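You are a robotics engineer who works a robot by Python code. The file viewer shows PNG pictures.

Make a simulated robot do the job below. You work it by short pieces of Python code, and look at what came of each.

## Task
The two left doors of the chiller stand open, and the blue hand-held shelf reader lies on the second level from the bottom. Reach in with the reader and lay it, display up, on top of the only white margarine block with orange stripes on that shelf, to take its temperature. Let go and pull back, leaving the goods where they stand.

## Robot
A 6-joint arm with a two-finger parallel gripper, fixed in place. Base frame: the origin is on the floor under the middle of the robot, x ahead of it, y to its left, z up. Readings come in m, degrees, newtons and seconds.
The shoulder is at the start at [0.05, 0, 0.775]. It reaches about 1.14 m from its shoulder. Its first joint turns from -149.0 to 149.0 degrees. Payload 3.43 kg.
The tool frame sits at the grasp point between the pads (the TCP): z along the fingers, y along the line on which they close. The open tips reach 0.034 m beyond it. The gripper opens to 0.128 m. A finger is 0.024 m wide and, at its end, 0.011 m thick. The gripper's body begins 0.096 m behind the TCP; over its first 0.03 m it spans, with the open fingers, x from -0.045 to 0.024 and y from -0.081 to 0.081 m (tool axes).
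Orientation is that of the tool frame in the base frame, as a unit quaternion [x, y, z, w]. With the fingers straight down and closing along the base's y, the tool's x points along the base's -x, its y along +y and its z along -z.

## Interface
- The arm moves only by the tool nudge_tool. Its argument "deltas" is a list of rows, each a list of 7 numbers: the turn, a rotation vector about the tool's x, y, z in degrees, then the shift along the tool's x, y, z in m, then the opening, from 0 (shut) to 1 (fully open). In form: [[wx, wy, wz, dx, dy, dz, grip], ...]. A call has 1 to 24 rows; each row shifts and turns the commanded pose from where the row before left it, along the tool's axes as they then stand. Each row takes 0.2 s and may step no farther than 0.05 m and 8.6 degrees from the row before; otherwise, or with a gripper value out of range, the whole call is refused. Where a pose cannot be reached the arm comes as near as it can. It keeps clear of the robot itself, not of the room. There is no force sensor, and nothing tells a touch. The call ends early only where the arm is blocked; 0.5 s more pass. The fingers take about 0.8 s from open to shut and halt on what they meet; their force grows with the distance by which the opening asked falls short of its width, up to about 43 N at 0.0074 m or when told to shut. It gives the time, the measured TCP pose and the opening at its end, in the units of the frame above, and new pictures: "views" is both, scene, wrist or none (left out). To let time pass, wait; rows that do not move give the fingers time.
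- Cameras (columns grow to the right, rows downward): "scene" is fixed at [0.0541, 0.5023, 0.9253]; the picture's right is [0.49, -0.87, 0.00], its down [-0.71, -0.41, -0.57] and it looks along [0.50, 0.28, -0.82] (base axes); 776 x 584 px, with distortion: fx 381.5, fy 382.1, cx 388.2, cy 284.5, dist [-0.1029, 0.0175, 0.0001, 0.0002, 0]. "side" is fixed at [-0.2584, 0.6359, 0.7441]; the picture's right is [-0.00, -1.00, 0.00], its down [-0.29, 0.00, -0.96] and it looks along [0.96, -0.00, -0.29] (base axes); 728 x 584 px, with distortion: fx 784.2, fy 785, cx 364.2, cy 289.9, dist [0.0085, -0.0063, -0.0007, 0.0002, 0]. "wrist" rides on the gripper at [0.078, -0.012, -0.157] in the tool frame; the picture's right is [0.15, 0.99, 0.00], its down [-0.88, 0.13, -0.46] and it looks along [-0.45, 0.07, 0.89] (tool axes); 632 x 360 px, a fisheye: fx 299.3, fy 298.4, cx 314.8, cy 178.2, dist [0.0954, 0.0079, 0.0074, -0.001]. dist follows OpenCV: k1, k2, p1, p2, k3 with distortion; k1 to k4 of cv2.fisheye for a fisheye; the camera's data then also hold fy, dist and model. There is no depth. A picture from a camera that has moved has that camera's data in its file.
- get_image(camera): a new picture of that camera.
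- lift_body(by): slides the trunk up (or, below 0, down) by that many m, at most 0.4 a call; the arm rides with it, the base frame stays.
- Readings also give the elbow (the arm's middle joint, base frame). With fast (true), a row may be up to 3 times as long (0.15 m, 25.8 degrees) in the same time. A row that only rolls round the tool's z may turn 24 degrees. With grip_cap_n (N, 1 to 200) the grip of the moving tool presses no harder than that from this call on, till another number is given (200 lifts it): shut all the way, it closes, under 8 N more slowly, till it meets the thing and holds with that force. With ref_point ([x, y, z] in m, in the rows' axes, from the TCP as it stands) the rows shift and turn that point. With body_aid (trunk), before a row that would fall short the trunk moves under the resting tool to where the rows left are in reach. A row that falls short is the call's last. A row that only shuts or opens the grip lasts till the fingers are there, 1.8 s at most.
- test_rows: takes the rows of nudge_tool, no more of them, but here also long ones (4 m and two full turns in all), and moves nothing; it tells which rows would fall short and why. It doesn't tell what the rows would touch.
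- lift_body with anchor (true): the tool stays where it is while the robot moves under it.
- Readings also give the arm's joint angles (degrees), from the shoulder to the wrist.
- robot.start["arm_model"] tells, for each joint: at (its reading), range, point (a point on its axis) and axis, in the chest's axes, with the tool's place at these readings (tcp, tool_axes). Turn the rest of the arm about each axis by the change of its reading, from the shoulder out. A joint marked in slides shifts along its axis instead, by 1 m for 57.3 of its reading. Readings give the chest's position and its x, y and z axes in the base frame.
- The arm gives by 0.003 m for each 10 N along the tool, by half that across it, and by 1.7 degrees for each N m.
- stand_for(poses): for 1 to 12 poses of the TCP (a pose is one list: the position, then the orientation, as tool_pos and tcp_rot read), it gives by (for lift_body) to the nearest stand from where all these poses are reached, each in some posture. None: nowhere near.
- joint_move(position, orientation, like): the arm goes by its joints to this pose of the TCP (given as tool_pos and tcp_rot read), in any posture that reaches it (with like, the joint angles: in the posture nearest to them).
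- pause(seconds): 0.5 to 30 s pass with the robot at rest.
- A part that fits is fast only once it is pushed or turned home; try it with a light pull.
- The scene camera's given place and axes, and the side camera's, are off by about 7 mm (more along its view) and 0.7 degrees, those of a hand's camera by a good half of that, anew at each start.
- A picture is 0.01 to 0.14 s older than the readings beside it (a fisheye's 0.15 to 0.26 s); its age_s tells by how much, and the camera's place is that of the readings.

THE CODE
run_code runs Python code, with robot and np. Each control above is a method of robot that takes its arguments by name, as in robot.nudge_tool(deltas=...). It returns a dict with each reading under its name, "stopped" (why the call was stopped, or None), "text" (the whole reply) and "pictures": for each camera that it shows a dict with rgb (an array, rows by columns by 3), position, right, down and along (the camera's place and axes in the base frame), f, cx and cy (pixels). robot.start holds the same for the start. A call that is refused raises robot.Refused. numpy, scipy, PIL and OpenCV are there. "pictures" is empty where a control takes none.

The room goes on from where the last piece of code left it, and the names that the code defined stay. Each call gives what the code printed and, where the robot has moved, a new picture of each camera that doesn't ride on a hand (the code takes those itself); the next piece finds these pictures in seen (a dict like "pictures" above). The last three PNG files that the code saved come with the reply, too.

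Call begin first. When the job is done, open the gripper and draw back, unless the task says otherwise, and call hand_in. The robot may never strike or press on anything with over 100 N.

Request:
begin()

```text
The code runs in /workdir/runs/start0.
time_s: 0.0
tool_pos: [0.227, 0.6351, 0.6501]
tcp_rot: [0.0, 1.0, 0.0, 0.0]
finger_gap: 0.128
joint angles: [-74.4, 100.4, 0.0, 8.7, 0.0, -100.4, 74.4]
elbow: [0.2024, 0.5378, 0.8798]
trunk travel left (down, up): [-0.25, 0.46]
chest position: [-0.0003, 0.0005, 0.7754]
chest axes: [[1.0, 0.0004, 0.0002], [-0.0004, 1.0, -0.0001], [-0.0002, 0.0001, 1.0]]
at 0 s; pictures: scene, side
```

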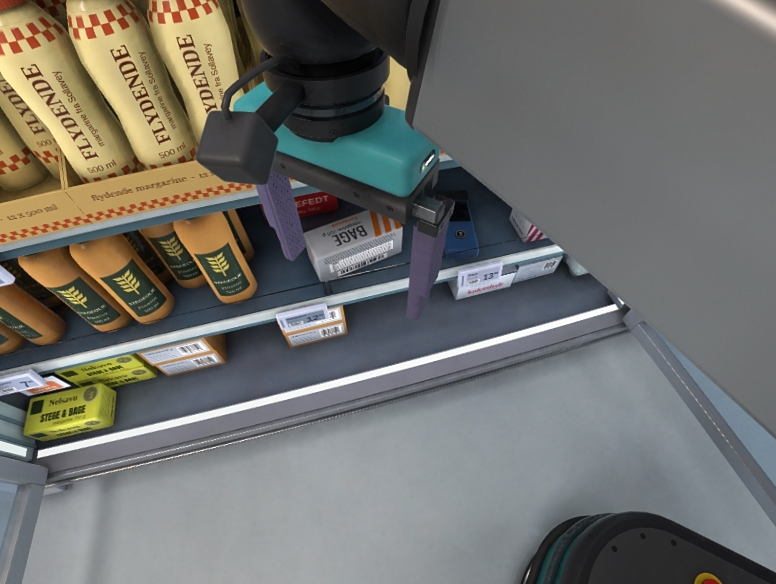

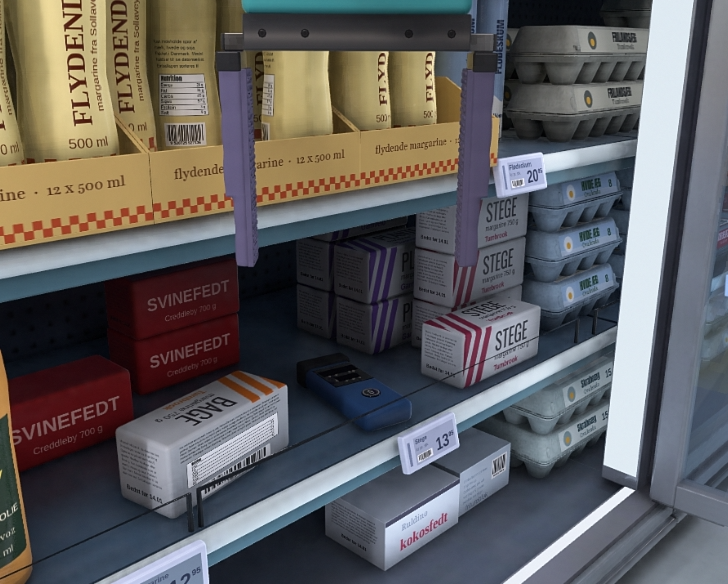

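```python
import json
from PIL import Image
s=robot.start
for k,v in s.items():
    if k!='pictures': print(k,':',v)
for k,p in s['pictures'].items():
    print(k,{a:b for a,b in p.items() if a!='rgb'})
w=robot.get_image(camera='wrist')
print(w.keys())
p=w['pictures']['wrist']
print({a:b for a,b in p.items() if a!='rgb'})
Image.fromarray(p['rgb']).resize((1264,720),Image.LANCZOS).save('w.png')
Image.fromarray(s['pictures']['side']['rgb']).resize((1456,1168),Image.LANCZOS).save('side.png')
Image.fromarray(s['pictures']['scene']['rgb']).resize((1552,1168),Image.LANCZOS).save('scene.png')
```

```text
stopped : None
text : time_s: 0.0
tool_pos: [0.227, 0.6351, 0.6501]
tcp_rot: [0.0, 1.0, 0.0, 0.0]
finger_gap: 0.128
joint angles: [-74.4, 100.4, 0.0, 8.7, 0.0, -100.4, 74.4]
elbow: [0.2024, 0.5378, 0.8798]
trunk travel left (down, up): [-0.25, 0.46]
chest position: [-0.0003, 0.0005, 0.7754]
chest axes: [[1.0, 0.0004, 0.0002], [-0.0004, 1.0, -0.0001], [-0.0002, 0.0001, 1.0]]
time_s : 0.0
tool_pos : [0.227, 0.6351, 0.6501]
tcp_rot : [0.0, 1.0, 0.0, 0.0]
finger_gap : 0.128
joint angles : [-74.4, 100.4, 0.0, 8.7, 0.0, -100.4, 74.4]
elbow : [0.2024, 0.5378, 0.8798]
trunk travel left (down, up) : [-0.25, 0.46]
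chest position : [-0.0003, 0.0005, 0.7754]
chest axes : [[1.0, 0.0004, 0.0002], [-0.0004, 1.0, -0.0001], [-0.0002, 0.0001, 1.0]]
arm_model : {'at': [-74.39, 100.39, 0.0, 8.68, 0.0, -100.39, 74.37], 'range': [[-147.0, 147.0], [38.0, 138.0], [0.0, 0.0], [0.0, 22.0], [-164.0, 164.0], [-115.0, 115.0], [-172.0, 172.0]], 'point': [[0.0501, 0.0, -0.1299], [0.0501, 0.0, 0.0001], [0.156, 0.3789, 0.0723], [0.2014, 0.5413, 0.1033], [0.2014, 0.5413, 0.1033], [0.2278, 0.6361, 0.1213], [0.2278, 0.6361, 0.0563]], 'axis': [[-0.0002, 0.0001, -1.0], [0.9631, -0.269, -0.0002], [0.0, 0.0, 0.0], [0.2646, 0.9473, 0.1804], [0.2646, 0.9473, 0.1804], [0.9631, -0.269, -0.0001], [-0.0001, 0.0001, -1.0]], 'slides': [False, False, False, True, False, False, False], 'tcp': [0.2278, 0.6361, -0.1247], 'tool_axes': [[-1.0, -0.0004, 0.0001], [-0.0004, 1.0, 0.0001], [-0.0001, 0.0001, -1.0]]}
scene {'position': array([0.0541, 0.5023, 0.9253]), 'right': array([ 0.4938, -0.8696,  0.    ]), 'down': array([-0.7148, -0.4059, -0.5695]), 'along': array([ 0.4953,  0.2812, -0.822 ]), 'f': 381.5, 'cx': 388.2, 'cy': 284.5, 'fy': 382.1, 'dist': array([-1.029e-01,  1.750e-02,  1.000e-04,  2.000e-04,  0.000e+00]), 'model': 'radial', 'age_s': 0.051}
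wrist {'position': array([0.1499, 0.6239, 0.8074]), 'right': array([-1.468e-01,  9.892e-01,  4.000e-04]), 'down': array([0.8808, 0.1305, 0.455 ]), 'along': array([ 0.4501,  0.0671, -0.8905]), 'f': 299.3, 'cx': 314.8, 'cy': 178.2, 'fy': 298.4, 'dist': array([ 0.0954,  0.0079,  0.0074, -0.001 ]), 'model': 'fisheye', 'age_s': 0.25}
side {'position': array([-0.2584,  0.6359,  0.7441]), 'right': array([-0.0048, -1.    ,  0.    ]), 'down': array([-0.2905,  0.0014, -0.9569]), 'along': array([ 0.9569, -0.0046, -0.2905]), 'f': 784.2, 'cx': 364.2, 'cy': 289.9, 'fy': 785.0, 'dist': array([ 0.0085, -0.0063, -0.0007,  0.0002,  0.    ]), 'model': 'radial', 'age_s': 0.101}
dict_keys(['stopped', 'text', 'taken', 'pictures'])
{'position': array([0.1499, 0.6239, 0.8074]), 'right': array([-1.468e-01,  9.892e-01,  4.000e-04]), 'down': array([0.8808, 0.1305, 0.455 ]), 'along': array([ 0.4501,  0.0671, -0.8905]), 'f': 299.3, 'cx': 314.8, 'cy': 178.2, 'fy': 298.4, 'dist': array([ 0.0954,  0.0079,  0.0074, -0.001 ]), 'model': 'fisheye', 'age_s': 0.25}
at 0 s; pictures: w.png, side.png, scene.png
```

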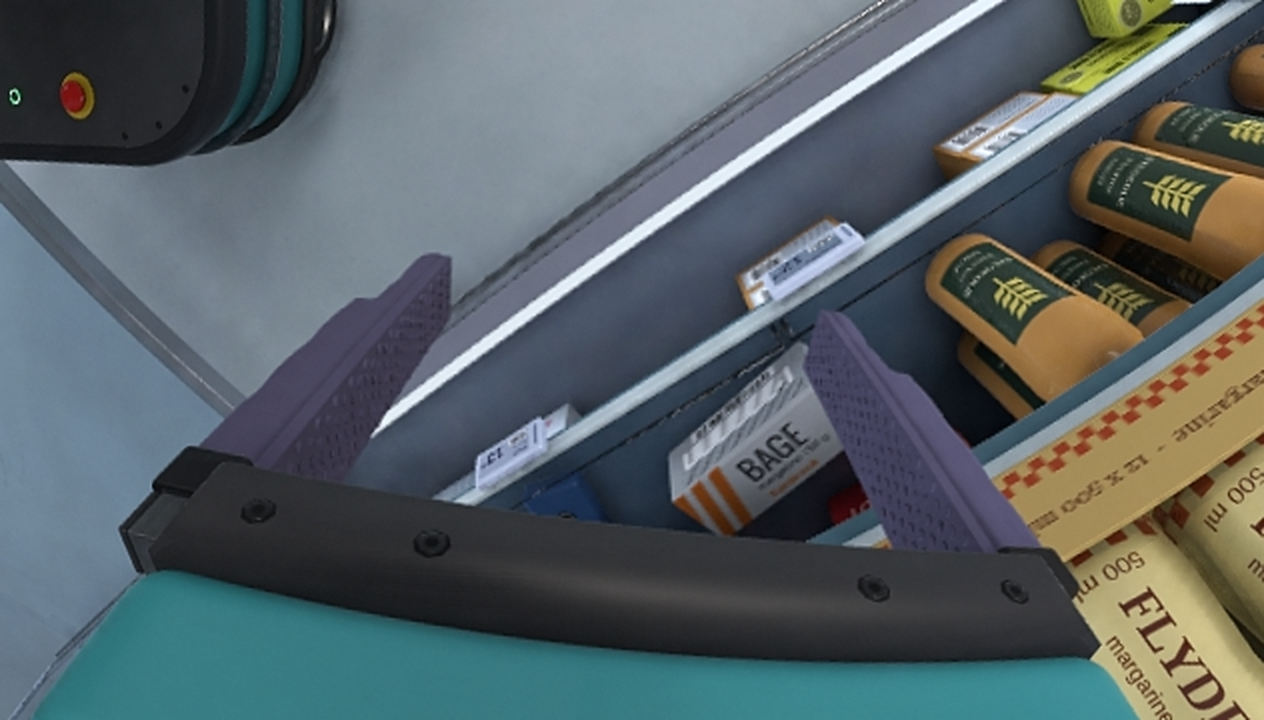

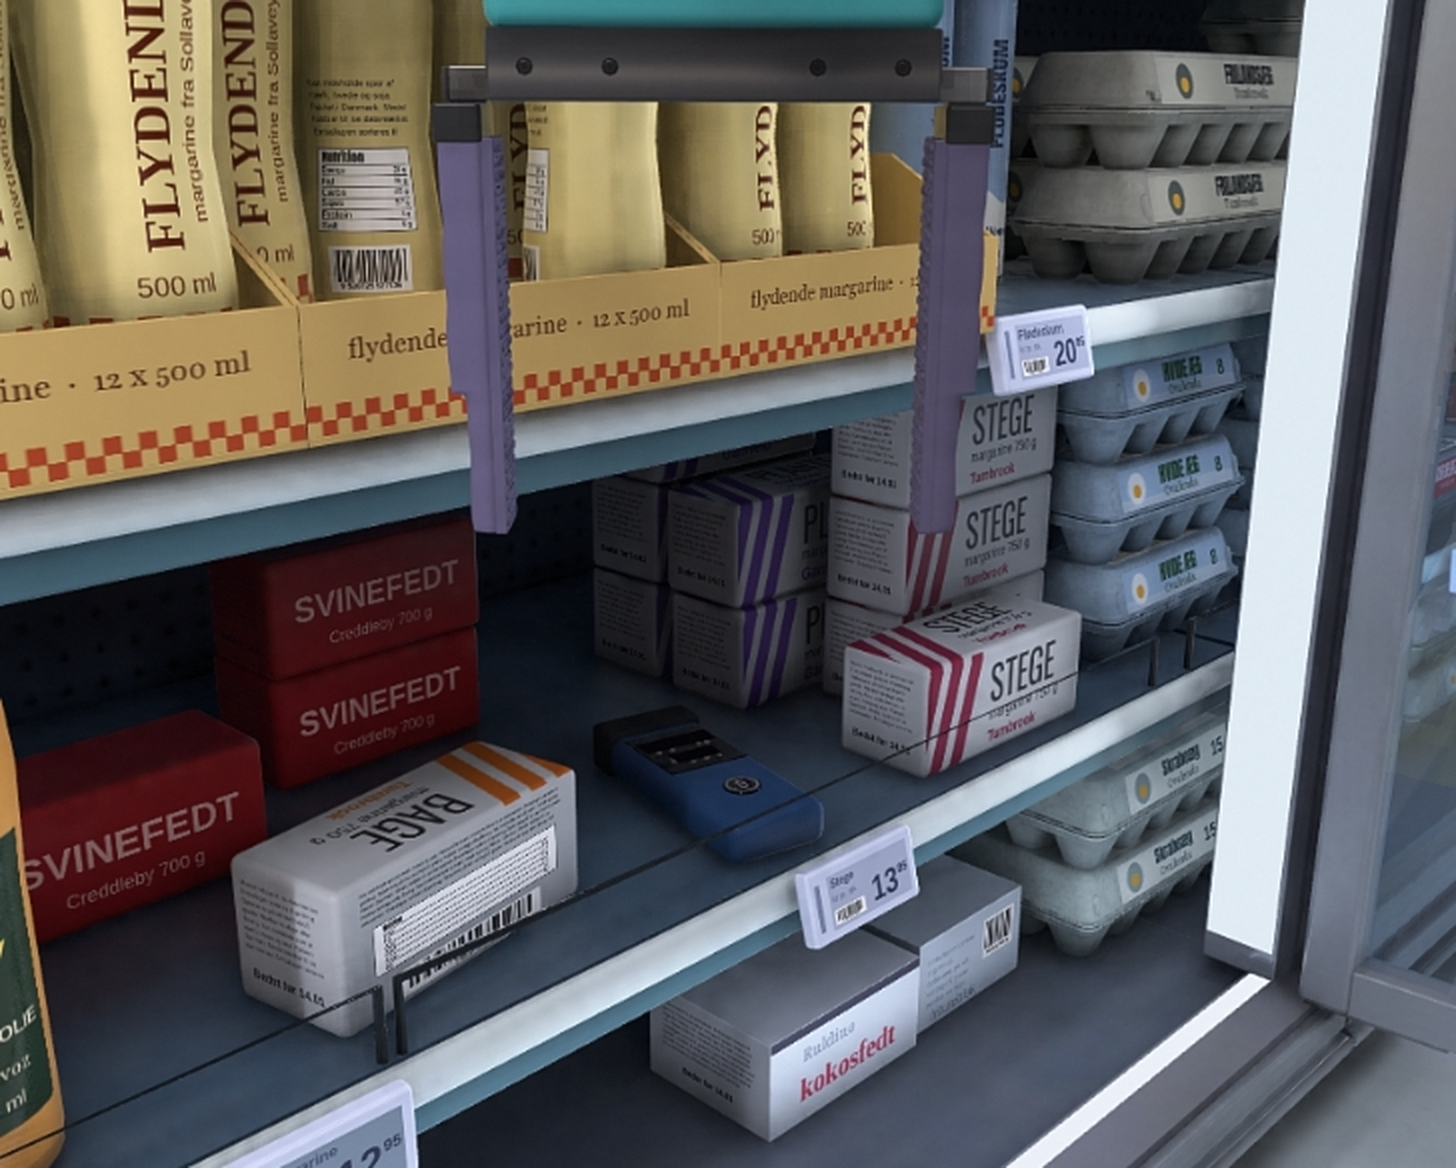

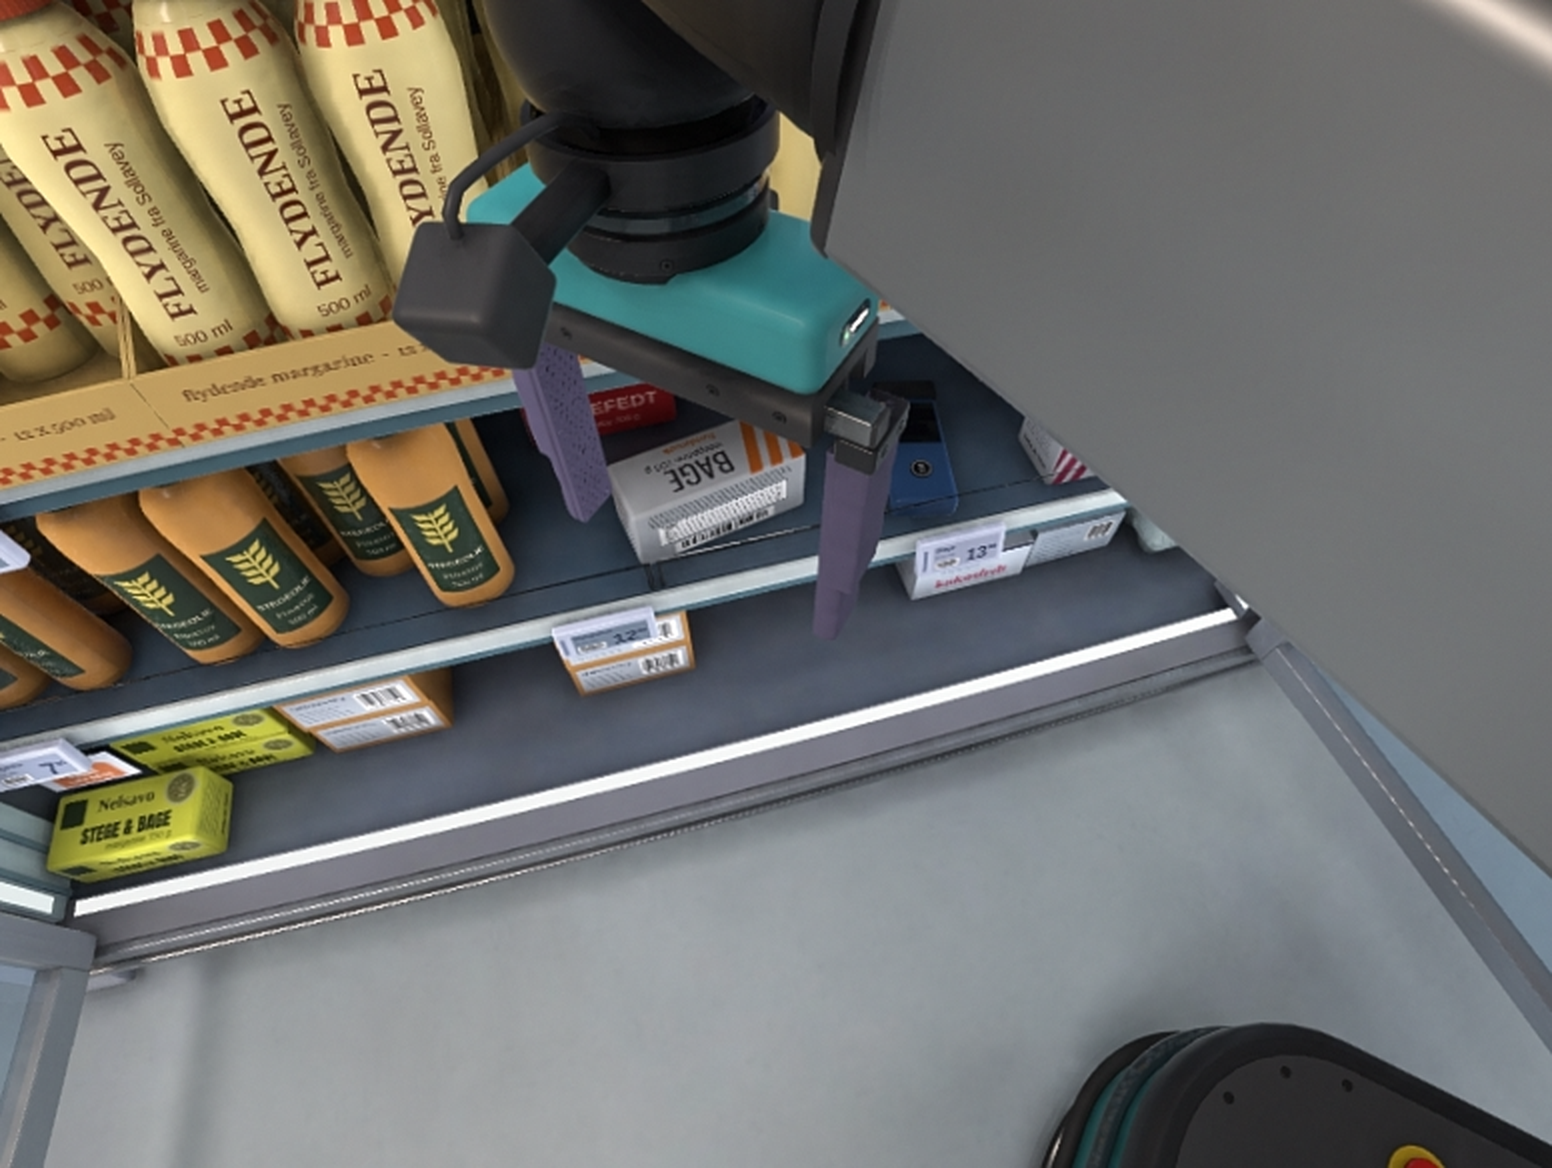

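```python
import cv2
from scipy.spatial.transform import Rotation as Rot
from PIL import ImageDraw
def ray(p,uv):
    K=np.array([[p['f'],0,p['cx']],[0,p['fy'],p['cy']],[0,0,1.]])
    a=np.array(uv,float).reshape(1,1,2)
    if p['model']=='fisheye': n=cv2.fisheye.undistortPoints(a,K,np.array(p['dist'],float))[0,0]
    else: n=cv2.undistortPointsIter(a,K,np.array(p['dist'],float),None,None,(3,100,1e-9))[0,0]
    d=n[0]*p['right']+n[1]*p['down']+p['along']
    return np.array(p['position']),d/np.linalg.norm(d)
def proj(p,X):
    X=np.atleast_2d(np.array(X,float))
    K=np.array([[p['f'],0,p['cx']],[0,p['fy'],p['cy']],[0,0,1.]])
    Xc=(X-p['position'])@np.array([p['right'],p['down'],p['along']]).T
    if p['model']=='fisheye': uv=cv2.fisheye.projectPoints(Xc.reshape(-1,1,3),np.zeros(3),np.zeros(3),K,np.array(p['dist'],float))[0]
    else: uv=cv2.projectPoints(Xc,np.zeros(3),np.zeros(3),K,np.array(p['dist'],float))[0]
    return uv.reshape(-1,2)
def tri(*obs):
    A=np.zeros((3,3));b=np.zeros(3);R=[]
    for p,uv in obs:
        o,d=ray(p,uv);M=np.eye(3)-np.outer(d,d);A+=M;b+=M@o;R.append((o,M))
    X=np.linalg.solve(A,b)
    return X,[round(float(np.linalg.norm(M@(X-o))),4) for o,M in R]
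def onz(p,uv,z):
    o,d=ray(p,uv);return o+d*(z-o[2])/d[2]
def zoom(p,box,k,name,gamma=1.0,grid=20,pts=None):
    x0,y0,x1,y1=box
    a=p['rgb'][y0:y1,x0:x1].astype(float)/255
    a=(a**gamma*255).astype(np.uint8)
    im=Image.fromarray(a).resize(((x1-x0)*k,(y1-y0)*k),Image.BICUBIC)
    d=ImageDraw.Draw(im)
    if grid:
        for x in range((x0//grid+1)*grid,x1,grid):
            X=(x-x0+.5)*k;d.line([(X,0),(X,8)],fill='yellow');d.text((X+2,8),str(x),fill='yellow')
            for y in range((y0//grid+1)*grid,y1,grid):
                Y=(y-y0+.5)*k;d.line([(X-2,Y),(X+2,Y)],fill='yellow');d.line([(X,Y-2),(X,Y+2)],fill='yellow')
        for y in range((y0//grid+1)*grid,y1,grid):
            Y=(y-y0+.5)*k;d.line([(0,Y),(8,Y)],fill='yellow');d.text((10,Y-5),str(y),fill='yellow')
    if pts is not None:
        for u,v in pts:
            X=(u-x0+.5)*k;Y=(v-y0+.5)*k;d.ellipse([X-3,Y-3,X+3,Y+3],outline='red')
    im.save(name)
S0=s['pictures']['side'];C0=s['pictures']['scene'];W0=p
zoom(S0,(100,320,460,560),4,'a.png',0.7)
zoom(C0,(280,170,540,340),5,'b.png',0.7)
zoom(W0,(220,130,450,290),5,'c.png',0.7)
```

```text
at 0 s; pictures: a.png, b.png, c.png
```

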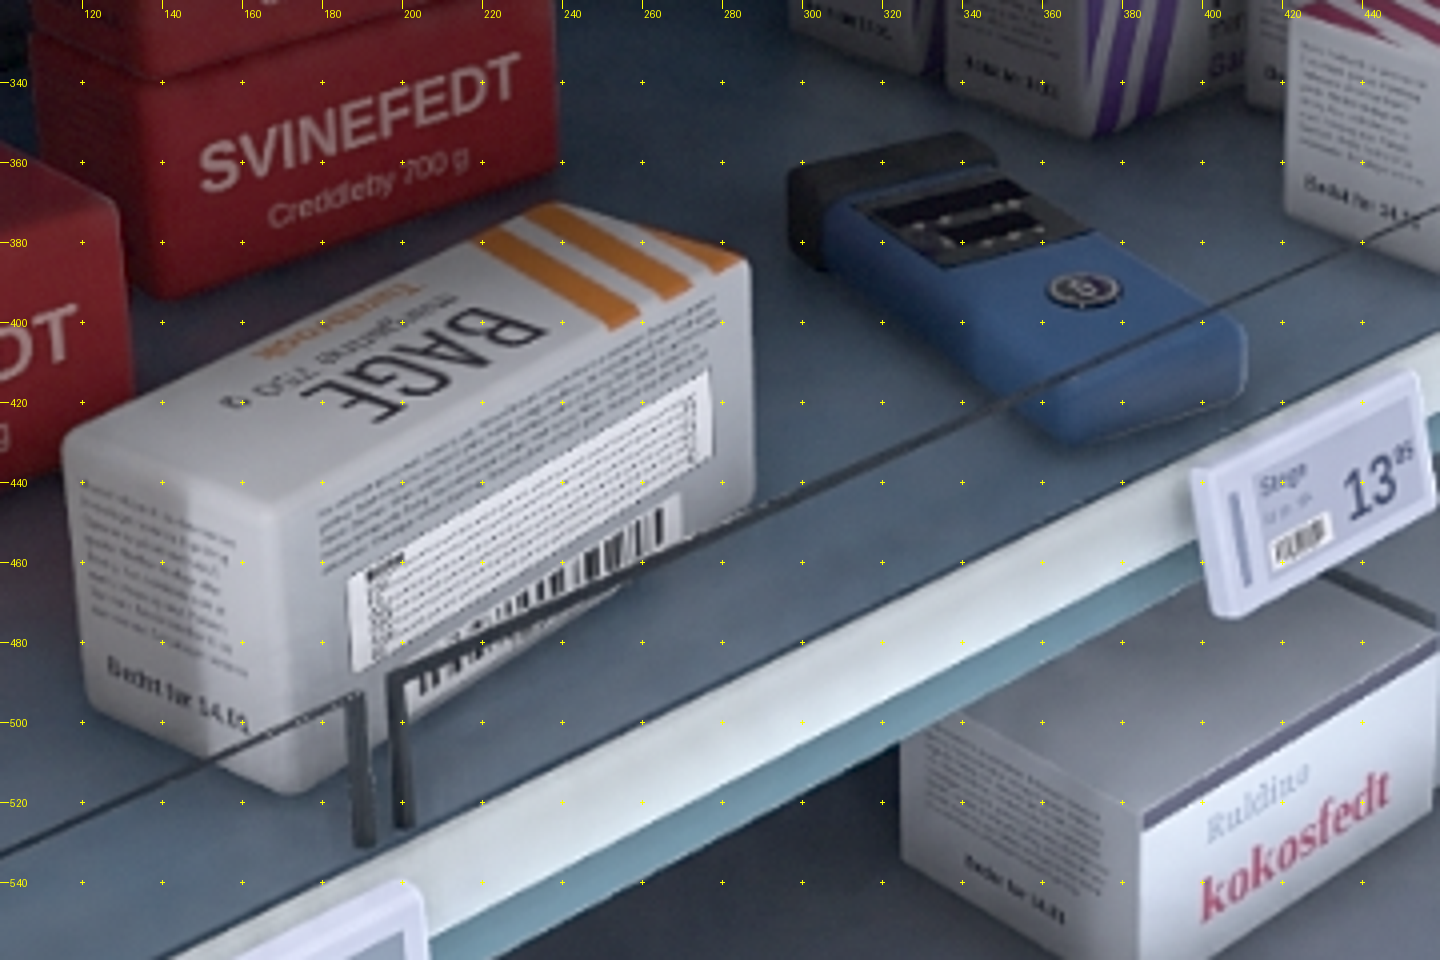

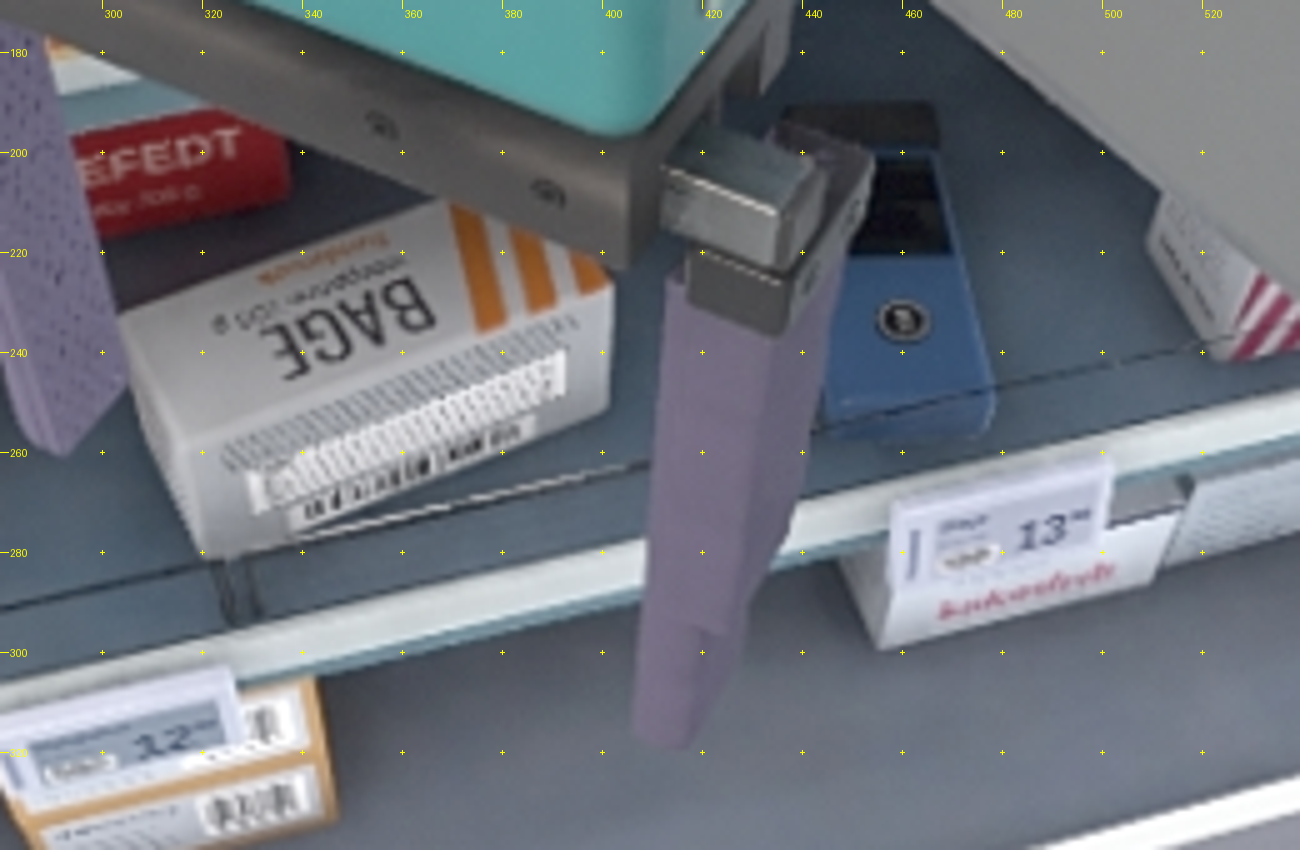

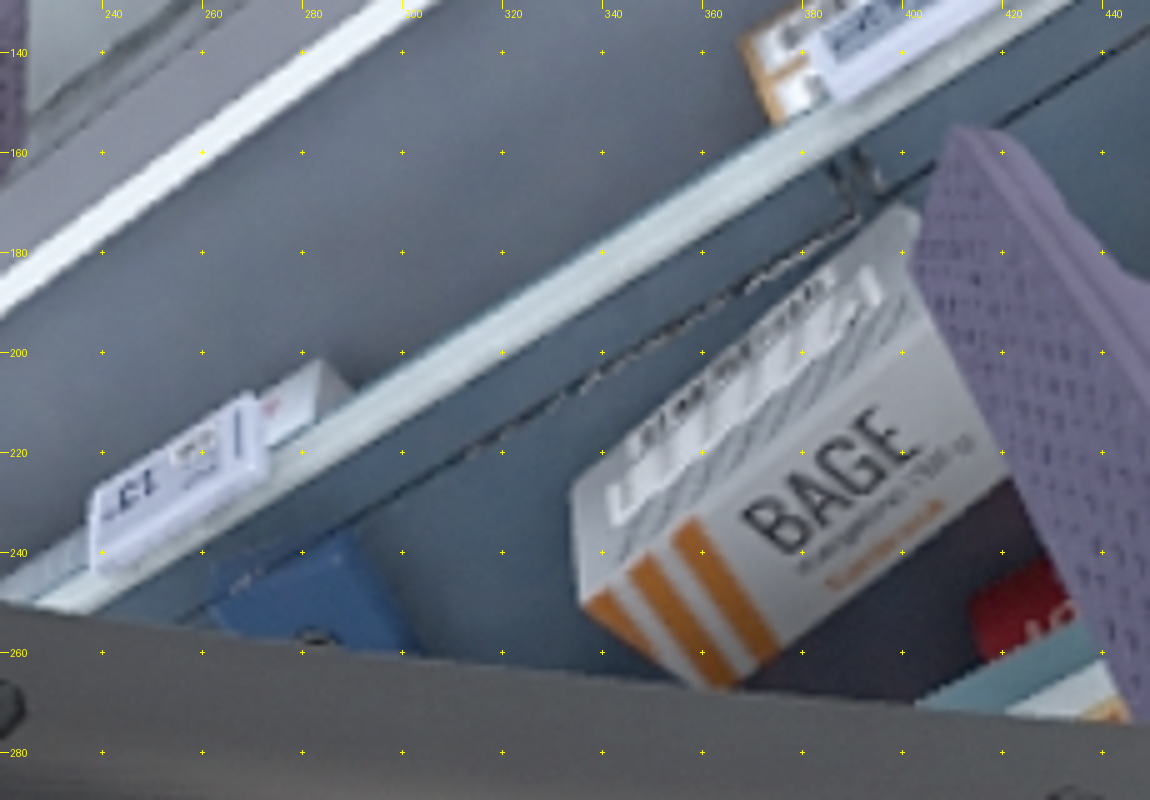

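```python
np.set_printoptions(precision=4,suppress=True)
P={
'button':[(S0,(370.5,391.5)),(C0,(460,233.5)),(W0,(283,259))],
'blk top front right':[(S0,(286.5,385)),(C0,(401.5,226)),(W0,(336,250))],
'blk bot front right':[(S0,(288,446)),(C0,(401,251)),(W0,(334,226.5))],
'blk top front left':[(S0,(168,446)),(C0,(316,258))],
'blk bot front left':[(S0,(172,518)),(C0,(321,281)),(W0,(400,170))],
'blk top back left':[(S0,(115,428)),(C0,(303,232))],
'stripe a':[(S0,(252,402)),(C0,(375,236.5)),(W0,(359,233))],
'post R base':[(S0,(200.5,526)),(C0,(331,293)),(W0,(385.5,162))],
'post R top':[(S0,(199,488)),(C0,(328,280)),(W0,(390.5,172.5))],
'post L base':[(S0,(190.5,531)),(C0,(326,294)),(W0,(390,159))],
'tag TL':[(S0,(397,436)),(C0,(457.5,270)),(W0,(273.5,223.5))],
'tag TR':[(S0,(453,411)),(C0,(501,261)),(W0,(238,244))],
'disp near right':[(S0,(373,378)),(C0,(469.5,220.5))],
'head far right top':[(S0,(341,352)),(C0,(465,190))],
'head far left top':[(S0,(297,362)),(C0,(436,191))],
'rdr near right bot':[(S0,(410,419)),(C0,(477,255))],
'rdr near left bot':[(S0,(366,431)),(C0,(446,257))],
'kokos bot':[(S0,(385,569)),(C0,(456,299.5)),(W0,(283.5,201.5))],
'stege bot corner':[(S0,(463,388)),(C0,(523,241))],
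}
for k,o in P.items(): print(k,*tri(*o), tri(*o[:2])[0])
```

```text
button [0.5489 0.6244 0.3812] [0.0011, 0.0042, 0.0039] [0.5561 0.6264 0.3777]
blk top front right [0.4762 0.7117 0.4219] [0.0016, 0.0052, 0.0039] [0.4805 0.7144 0.42  ]
blk bot front right [0.4776 0.712  0.352 ] [0.0012, 0.0041, 0.0033] [0.4813 0.7142 0.35  ]
blk top front left [0.3412 0.802  0.4257] [0.003, 0.003] [0.3412 0.802  0.4257]
blk bot front left [0.3417 0.8026 0.3555] [0.0022, 0.005, 0.003] [0.3422 0.8044 0.3554]
blk top back left [0.379  0.8584 0.4236] [0.003, 0.003] [0.379  0.8584 0.4236]
stripe a [0.4328 0.7409 0.423 ] [0.0012, 0.0036, 0.0027] [0.4336 0.7426 0.4226]
post R base [0.3312 0.7744 0.3534] [0.0008, 0.0035, 0.0032] [0.3308 0.776  0.3538]
post R top [0.3327 0.7749 0.3903] [0.0019, 0.0047, 0.0032] [0.3319 0.7763 0.3909]
post L base [0.3253 0.7815 0.3524] [0.0008, 0.0035, 0.0036] [0.3252 0.7834 0.3525]
tag TL [0.4827 0.5979 0.3602] [0.0008, 0.0035, 0.0029] [0.4884 0.599  0.357 ]
tag TR [0.5432 0.533  0.3604] [0.0015, 0.0043, 0.0031] [0.5495 0.5339 0.3567]
disp near right [0.5993 0.6234 0.3759] [0.0023, 0.0023] [0.5993 0.6234 0.3759]
head far right top [0.6724 0.6638 0.3808] [0.0033, 0.0033] [0.6724 0.6638 0.3808]
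head far left top [0.6391 0.7165 0.3805] [0.0026, 0.0026] [0.6391 0.7165 0.3805]
rdr near right bot [0.5488 0.5818 0.347 ] [0.0017, 0.0017] [0.5488 0.5818 0.347 ]
rdr near left bot [0.5099 0.6317 0.352 ] [0.0016, 0.0016] [0.5099 0.6317 0.352 ]
kokos bot [0.5761 0.605  0.1282] [0.0012, 0.0021, 0.0025] [0.5803 0.6063 0.1246]
stege bot corner [0.6267 0.5127 0.3505] [0.0023, 0.0023] [0.6267 0.5127 0.3505]
at 0 s; pictures: none, as the robot has not moved
```

```python
zoom(S0,(0,120,728,340),2,'a.png',0.8,grid=20)
zoom(C0,(0,130,480,400),3,'b.png',0.8)
zoom(W0,(380,0,632,300),4,'c.png',0.8)
```

```text
at 0 s; pictures: a.png, b.png, c.png
```

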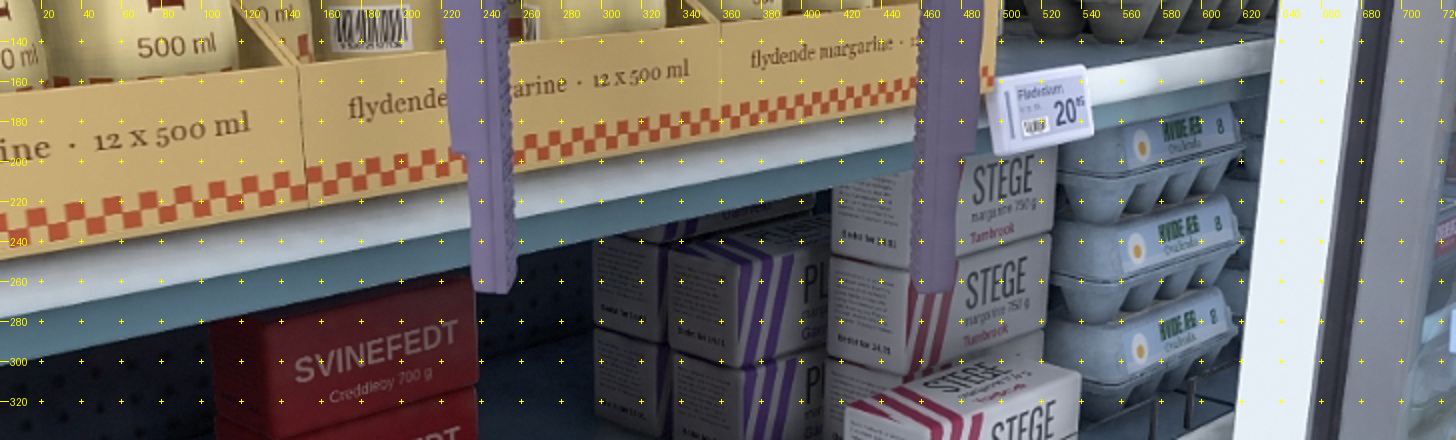

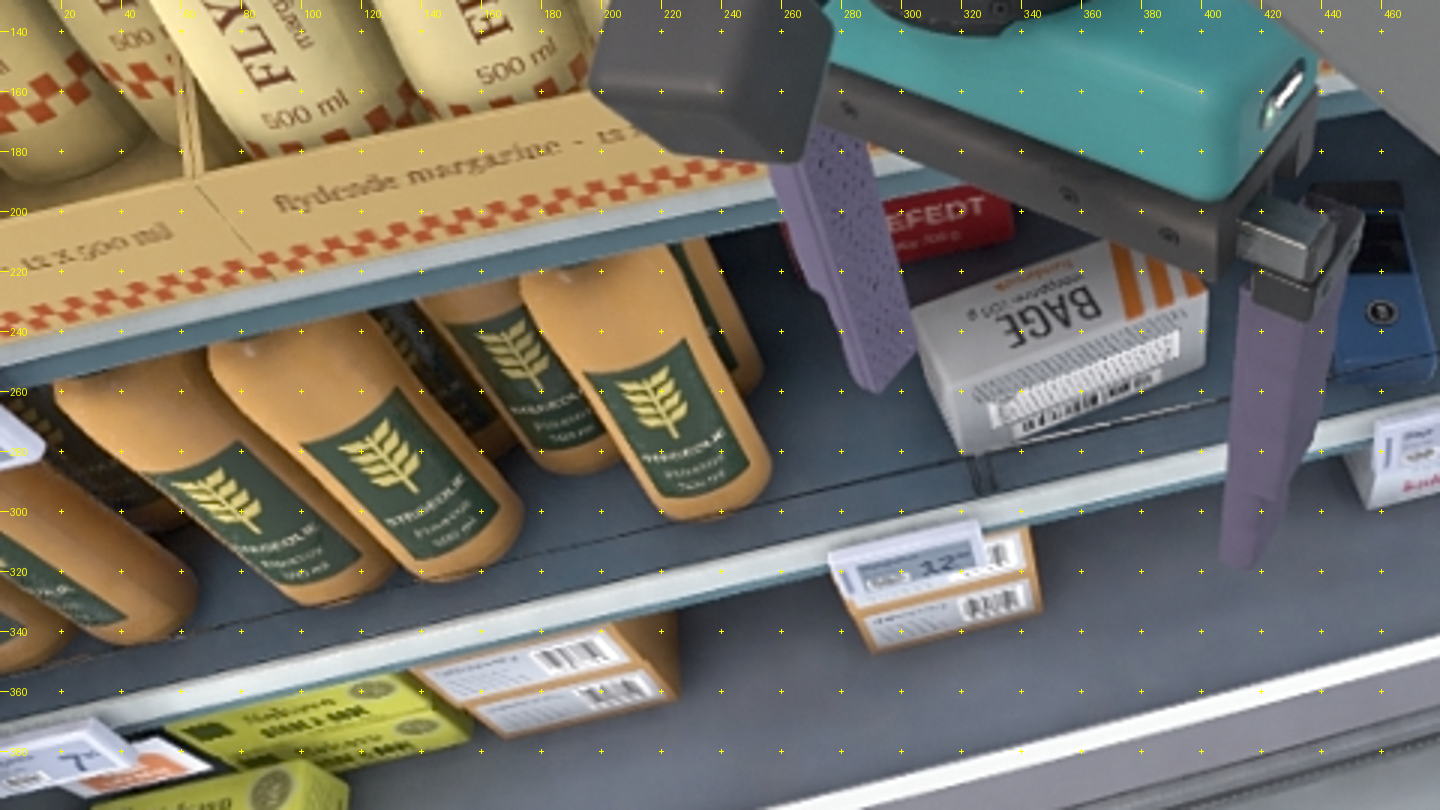

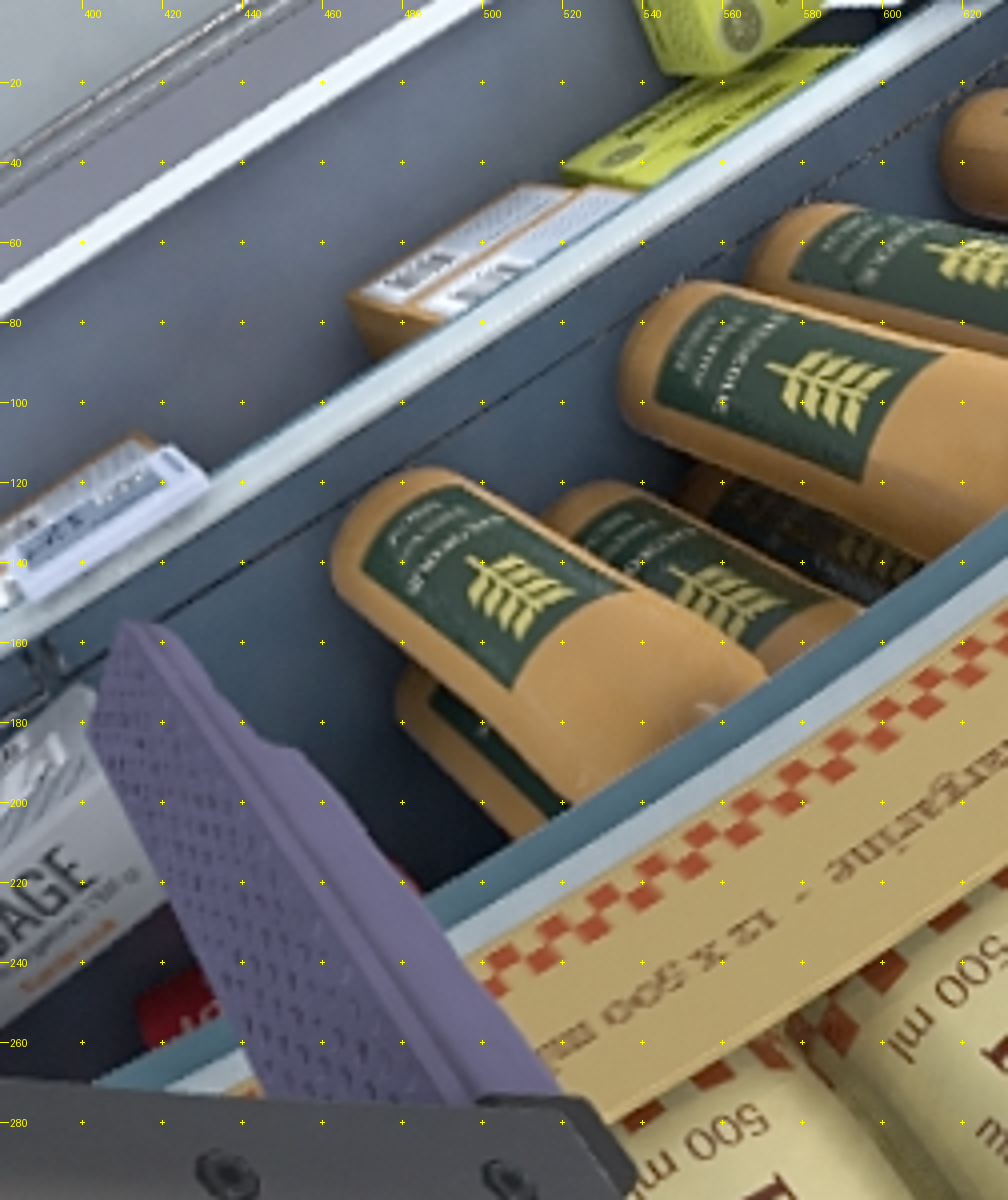

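```python
from scipy.optimize import least_squares
def fitline(obs,x0=(0.74,0.76,0.5),ang=None):
    def res(x):
        a,d,z=x
        if ang is not None:a=ang
        n=np.array([np.cos(a),np.sin(a),0]);u=np.array([np.sin(a),-np.cos(a),0]);P0=n*d+[0,0,z]
        r=[]
        for p,uv in obs:
            o,dd=ray(p,uv);c=np.cross(dd,u);r.append((P0-o)@c/np.linalg.norm(c))
        return r
    r=least_squares(res,x0);return np.degrees(r.x[0]),r.x[1:],r.fun
print('upper bottom edge',fitline([(S0,(0,301)),(S0,(230,258)),(S0,(410,213)),(S0,(620,168)),(C0,(10,258)),(C0,(130,231)),(C0,(250,204.5)),(C0,(470,167)),(W0,(630,129)),(W0,(520,203)),(W0,(403,270))]))
print('upper bottom edge',fitline([(S0,(0,301)),(S0,(410,213)),(S0,(620,168)),(C0,(10,258)),(C0,(130,231)),(C0,(250,204.5)),(W0,(630,129)),(W0,(520,203)),(W0,(403,270))]))
print('upper white/teal',fitline([(S0,(0,279)),(S0,(410,197)),(S0,(620,159)),(C0,(0,251)),(C0,(130,220)),(C0,(250,195)),(W0,(630,140)),(W0,(495,231)),(W0,(421,271))]))
print('lower top edge',fitline([(S0,(140,559)),(S0,(300,481)),(S0,(396,434)),(S0,(615,326)),(C0,(280,307)),(C0,(408,277)),(C0,(540,247.5)),(C0,(40,363)),(W0,(234,253)),(W0,(380,164.5)),(W0,(540,54))]))
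print('wire',fitline([(S0,(100,534)),(S0,(300,442)),(S0,(459,372)),(C0,(280,291)),(C0,(408,262)),(C0,(520,238)),(W0,(256,254)),(W0,(340,203)),(W0,(500,102))]))
print('sill light outer',fitline([(C0,(38,458)),(C0,(620,309)),(C0,(480,347.5)),(W0,(400,62)),(W0,(222,182)),(S0,(520,583)),(S0,(625,488))],x0=(.74,.7,.1)))
```

```text
upper bottom edge (np.float64(44.749758921965004), array([0.7799, 0.5878]), array([-0.0003, -0.0045,  0.0013,  0.0027,  0.0014,  0.0014,  0.0033,
       -0.    , -0.0004, -0.0022, -0.0028]))
upper bottom edge (np.float64(44.57153327290868), array([0.7753, 0.5906]), array([-0.0021, -0.0001,  0.0016,  0.0008,  0.0012,  0.0033, -0.0006,
       -0.0019, -0.0023]))
upper white/teal (np.float64(44.23721377106272), array([0.7708, 0.6061]), array([-0.0026,  0.0015,  0.0003,  0.0001,  0.0031,  0.0042, -0.0026,
       -0.0016, -0.0026]))
lower top edge (np.float64(45.201362585753046), array([0.7774, 0.3538]), array([-0.0001, -0.0009, -0.0012, -0.0013,  0.0029,  0.004 ,  0.0028,
        0.0015, -0.0041,  0.0014, -0.0054]))
wire (np.float64(45.15010940240349), array([0.7858, 0.3876]), array([-0.0017,  0.    , -0.0013,  0.0032,  0.004 ,  0.0029, -0.0032,
       -0.0033, -0.001 ]))
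sill light outer (np.float64(45.02726062800091), array([0.691 , 0.1498]), array([-0.0038, -0.0015,  0.0008,  0.0089, -0.0055, -0.0045,  0.0056]))
at 0 s; pictures: none, as the robot has not moved
```

```python
N=np.array([1,1,0])/2**.5;U=np.array([1,-1,0])/2**.5;Z=np.array([0,0,1.])
def W(d,u,z): return N*d+U*u+Z*z
def duz(X): X=np.array(X);return np.stack([X@N,X@U,X@Z],-1)
def ori(yaw,pitch,roll=0):
    a,f=np.radians([yaw,pitch])
    z=np.array([np.cos(a)*np.cos(f),np.sin(a)*np.cos(f),-np.sin(f)]);y=np.array([-np.sin(a),np.cos(a),0]);x=np.cross(y,z)
    return Rot.from_matrix(np.c_[x,y,z])*Rot.from_rotvec([0,0,np.radians(roll)])
st={'pos':np.array(s['tool_pos']),'R':Rot.from_quat(s['tcp_rot']),'grip':1.0,'last':s}
def rows_to(pos,R,grip=None,step=0.025,astep=5,frm=None):
    p0,R0=frm if frm else (st['pos'],st['R'])
    g=st['grip'] if grip is None else grip
    rv=(R0.inv()*R).as_rotvec()
    n=int(max(1,np.ceil(np.linalg.norm(pos-p0)/step),np.ceil(np.degrees(np.linalg.norm(rv))/astep)))
    rows=[];Rc=R0
    for i in range(n):
        rows.append([float(v) for v in [*np.degrees(rv/n),*Rc.inv().apply((pos-p0)/n),g]]);Rc=Rc*Rot.from_rotvec(rv/n)
    return rows
def upd(r,show=True):
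    st['last']=r;st['pos']=np.array(r['tool_pos']);st['R']=Rot.from_quat(r['tcp_rot'])
    if show:
        M=st['R'].as_matrix();z=M[:,2]
        print('t',r['time_s'],'stopped',r['stopped'],'duz',duz(st['pos']),'yaw %.1f pitch %.1f ytilt %.1f'%(np.degrees(np.arctan2(-M[0,1],M[1,1])),np.degrees(np.arcsin(-z[2])),np.degrees(np.arcsin(M[2,1]))),'gap',r['finger_gap'],'J',r['joint angles'],'chest z',r['chest position'][2])
def go(pos,R,grip=None,step=0.025,astep=5,**kw):
    rows=rows_to(pos,R,grip,step,astep)
    if grip is not None: st['grip']=grip
    for i in range(0,len(rows),24):
        r=robot.nudge_tool(deltas=rows[i:i+24],**kw)
        upd(r)
        if r['stopped']: print(r['text']);break
    print('  err mm',(st['pos']-pos)*1000,'deg',np.degrees((R.inv()*st['R']).magnitude()))
    return r
shots=[]
def shot(cam='wrist'):
    p=robot.get_image(camera=cam)['pictures'][cam];p=dict(p);p['tcp']=st['pos'].copy();p['R']=st['R'];p['cam']=cam;p['gap']=st['last']['finger_gap'];shots.append(p);return p
W0=dict(W0,tcp=st['pos'].copy(),R=st['R'],cam='wrist',gap=.128);shots.append(W0)
print(ori(0,90).as_quat())
tp=W(0.66,-0.15,0.50);tR=ori(45,65)
rows=rows_to(tp,tR);print(len(rows));print(robot.test_rows(deltas=rows)['text'])
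```

```text
[0. 1. 0. 0.]
11
every row is in reach
at 0 s; pictures: scene, side
```

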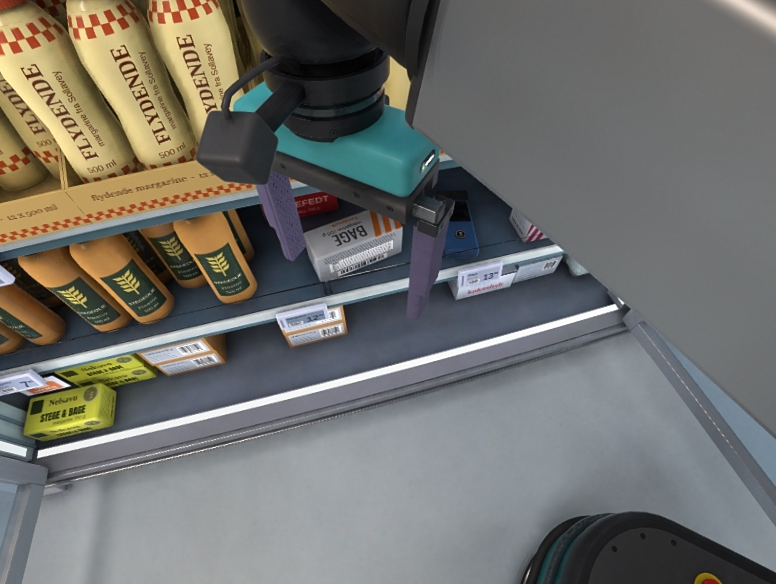

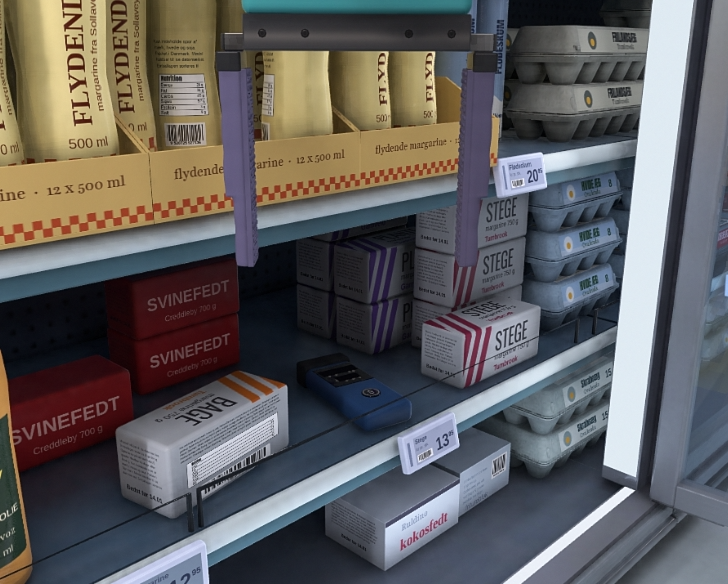

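```python
go(W(0.68,-0.25,0.51),ori(45,60))
W1=shot()
def show(p,name,k=2,gamma=0.8):
    a=(((p['rgb']/255.)**gamma)*255).astype(np.uint8)
    im=Image.fromarray(a).resize((a.shape[1]*k,a.shape[0]*k),Image.BICUBIC)
    if p['model']=='fisheye': im=im.rotate(180)
    im.save(name)
show(W1,'w.png')
```

```text
t 2.7 stopped None duz [ 0.6802 -0.2492  0.5124] yaw 45.2 pitch 60.2 ytilt -0.1 gap 0.128 J [-73.6, 85.1, 0.0, 4.4, -16.1, -59.4, 33.4] chest z 0.7755
  err mm [ 0.7441 -0.4093  2.4   ] deg 0.32473137213995984
at 3 s; pictures: scene, side, w.png
```

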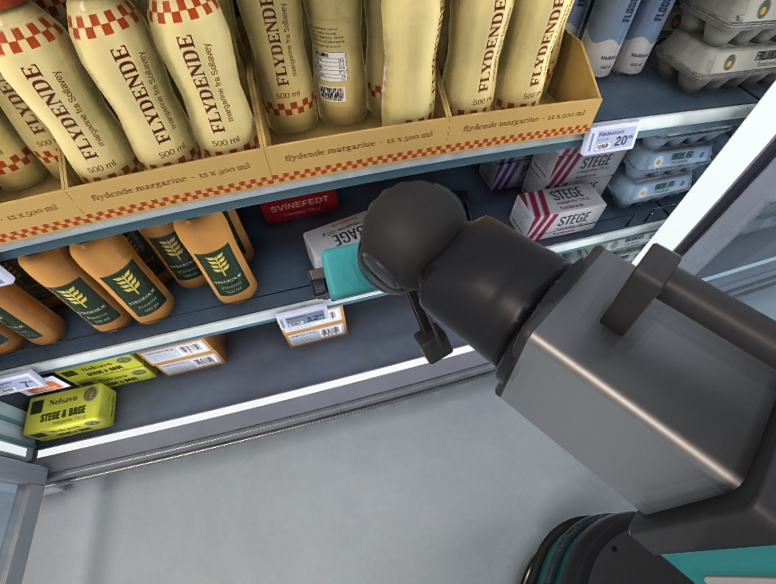

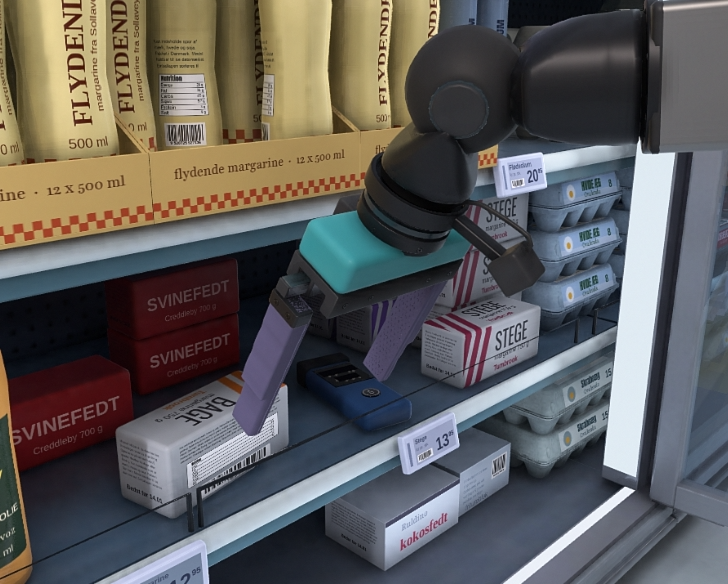

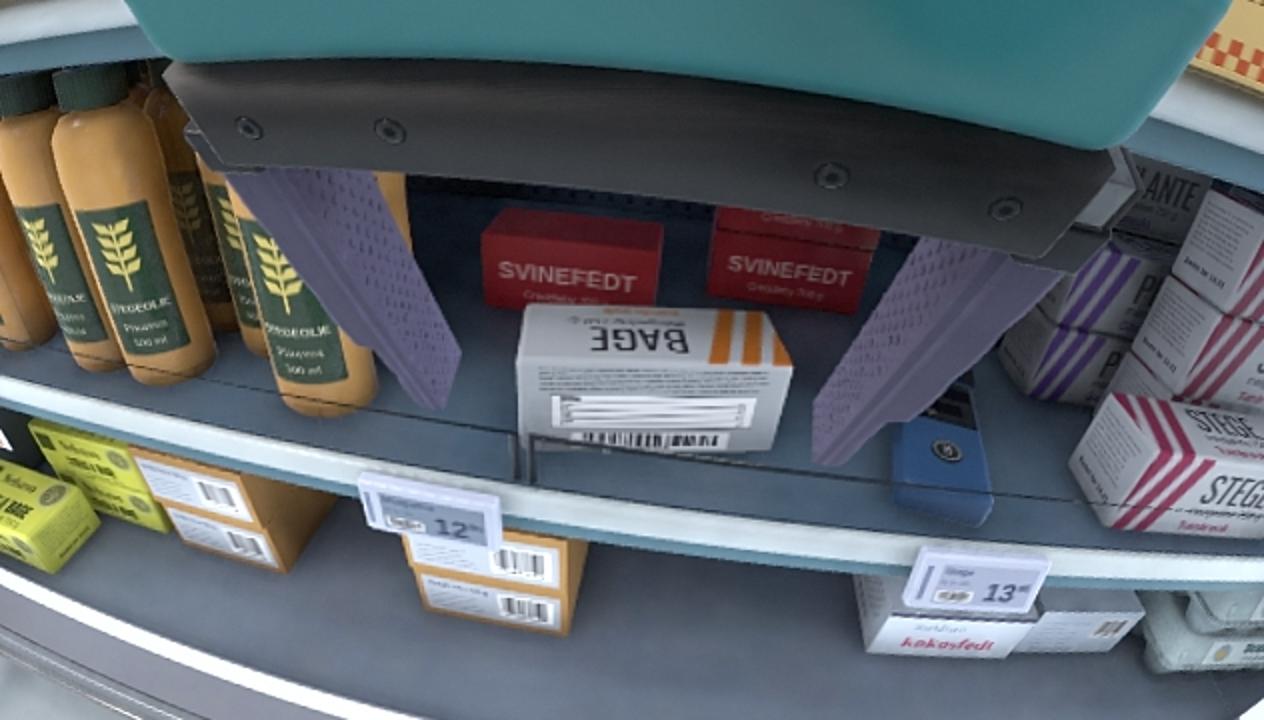

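```python
go(W(0.715,-0.07,0.49),ori(40,58))
W2=shot();show(W2,'w.png')
S2=shot('side');C2=shot('scene')
go(W(0.735,-0.075,0.44),ori(33,42))
W3=shot();show(W3,'w2.png')
S3=shot('side');C3=shot('scene')
```

```text
t 4.8 stopped None duz [ 0.7154 -0.0702  0.4882] yaw 39.9 pitch 57.9 ytilt 0.4 gap 0.128 J [-56.9, 82.0, 0.0, 2.7, -11.0, -51.4, 21.7] chest z 0.7754
  err mm [ 0.1161  0.4212 -1.8   ] deg 0.47726785313692055
t 6.0 stopped None duz [ 0.7348 -0.0774  0.4382] yaw 32.9 pitch 41.8 ytilt -0.3 gap 0.128 J [-61.1, 72.2, 0.0, 2.8, -39.4, -34.2, 53.6] chest z 0.7755
  err mm [-1.8905  1.5435 -1.8   ] deg 0.38892020791479964
at 6 s; pictures: scene, side, w.png, w2.png
```

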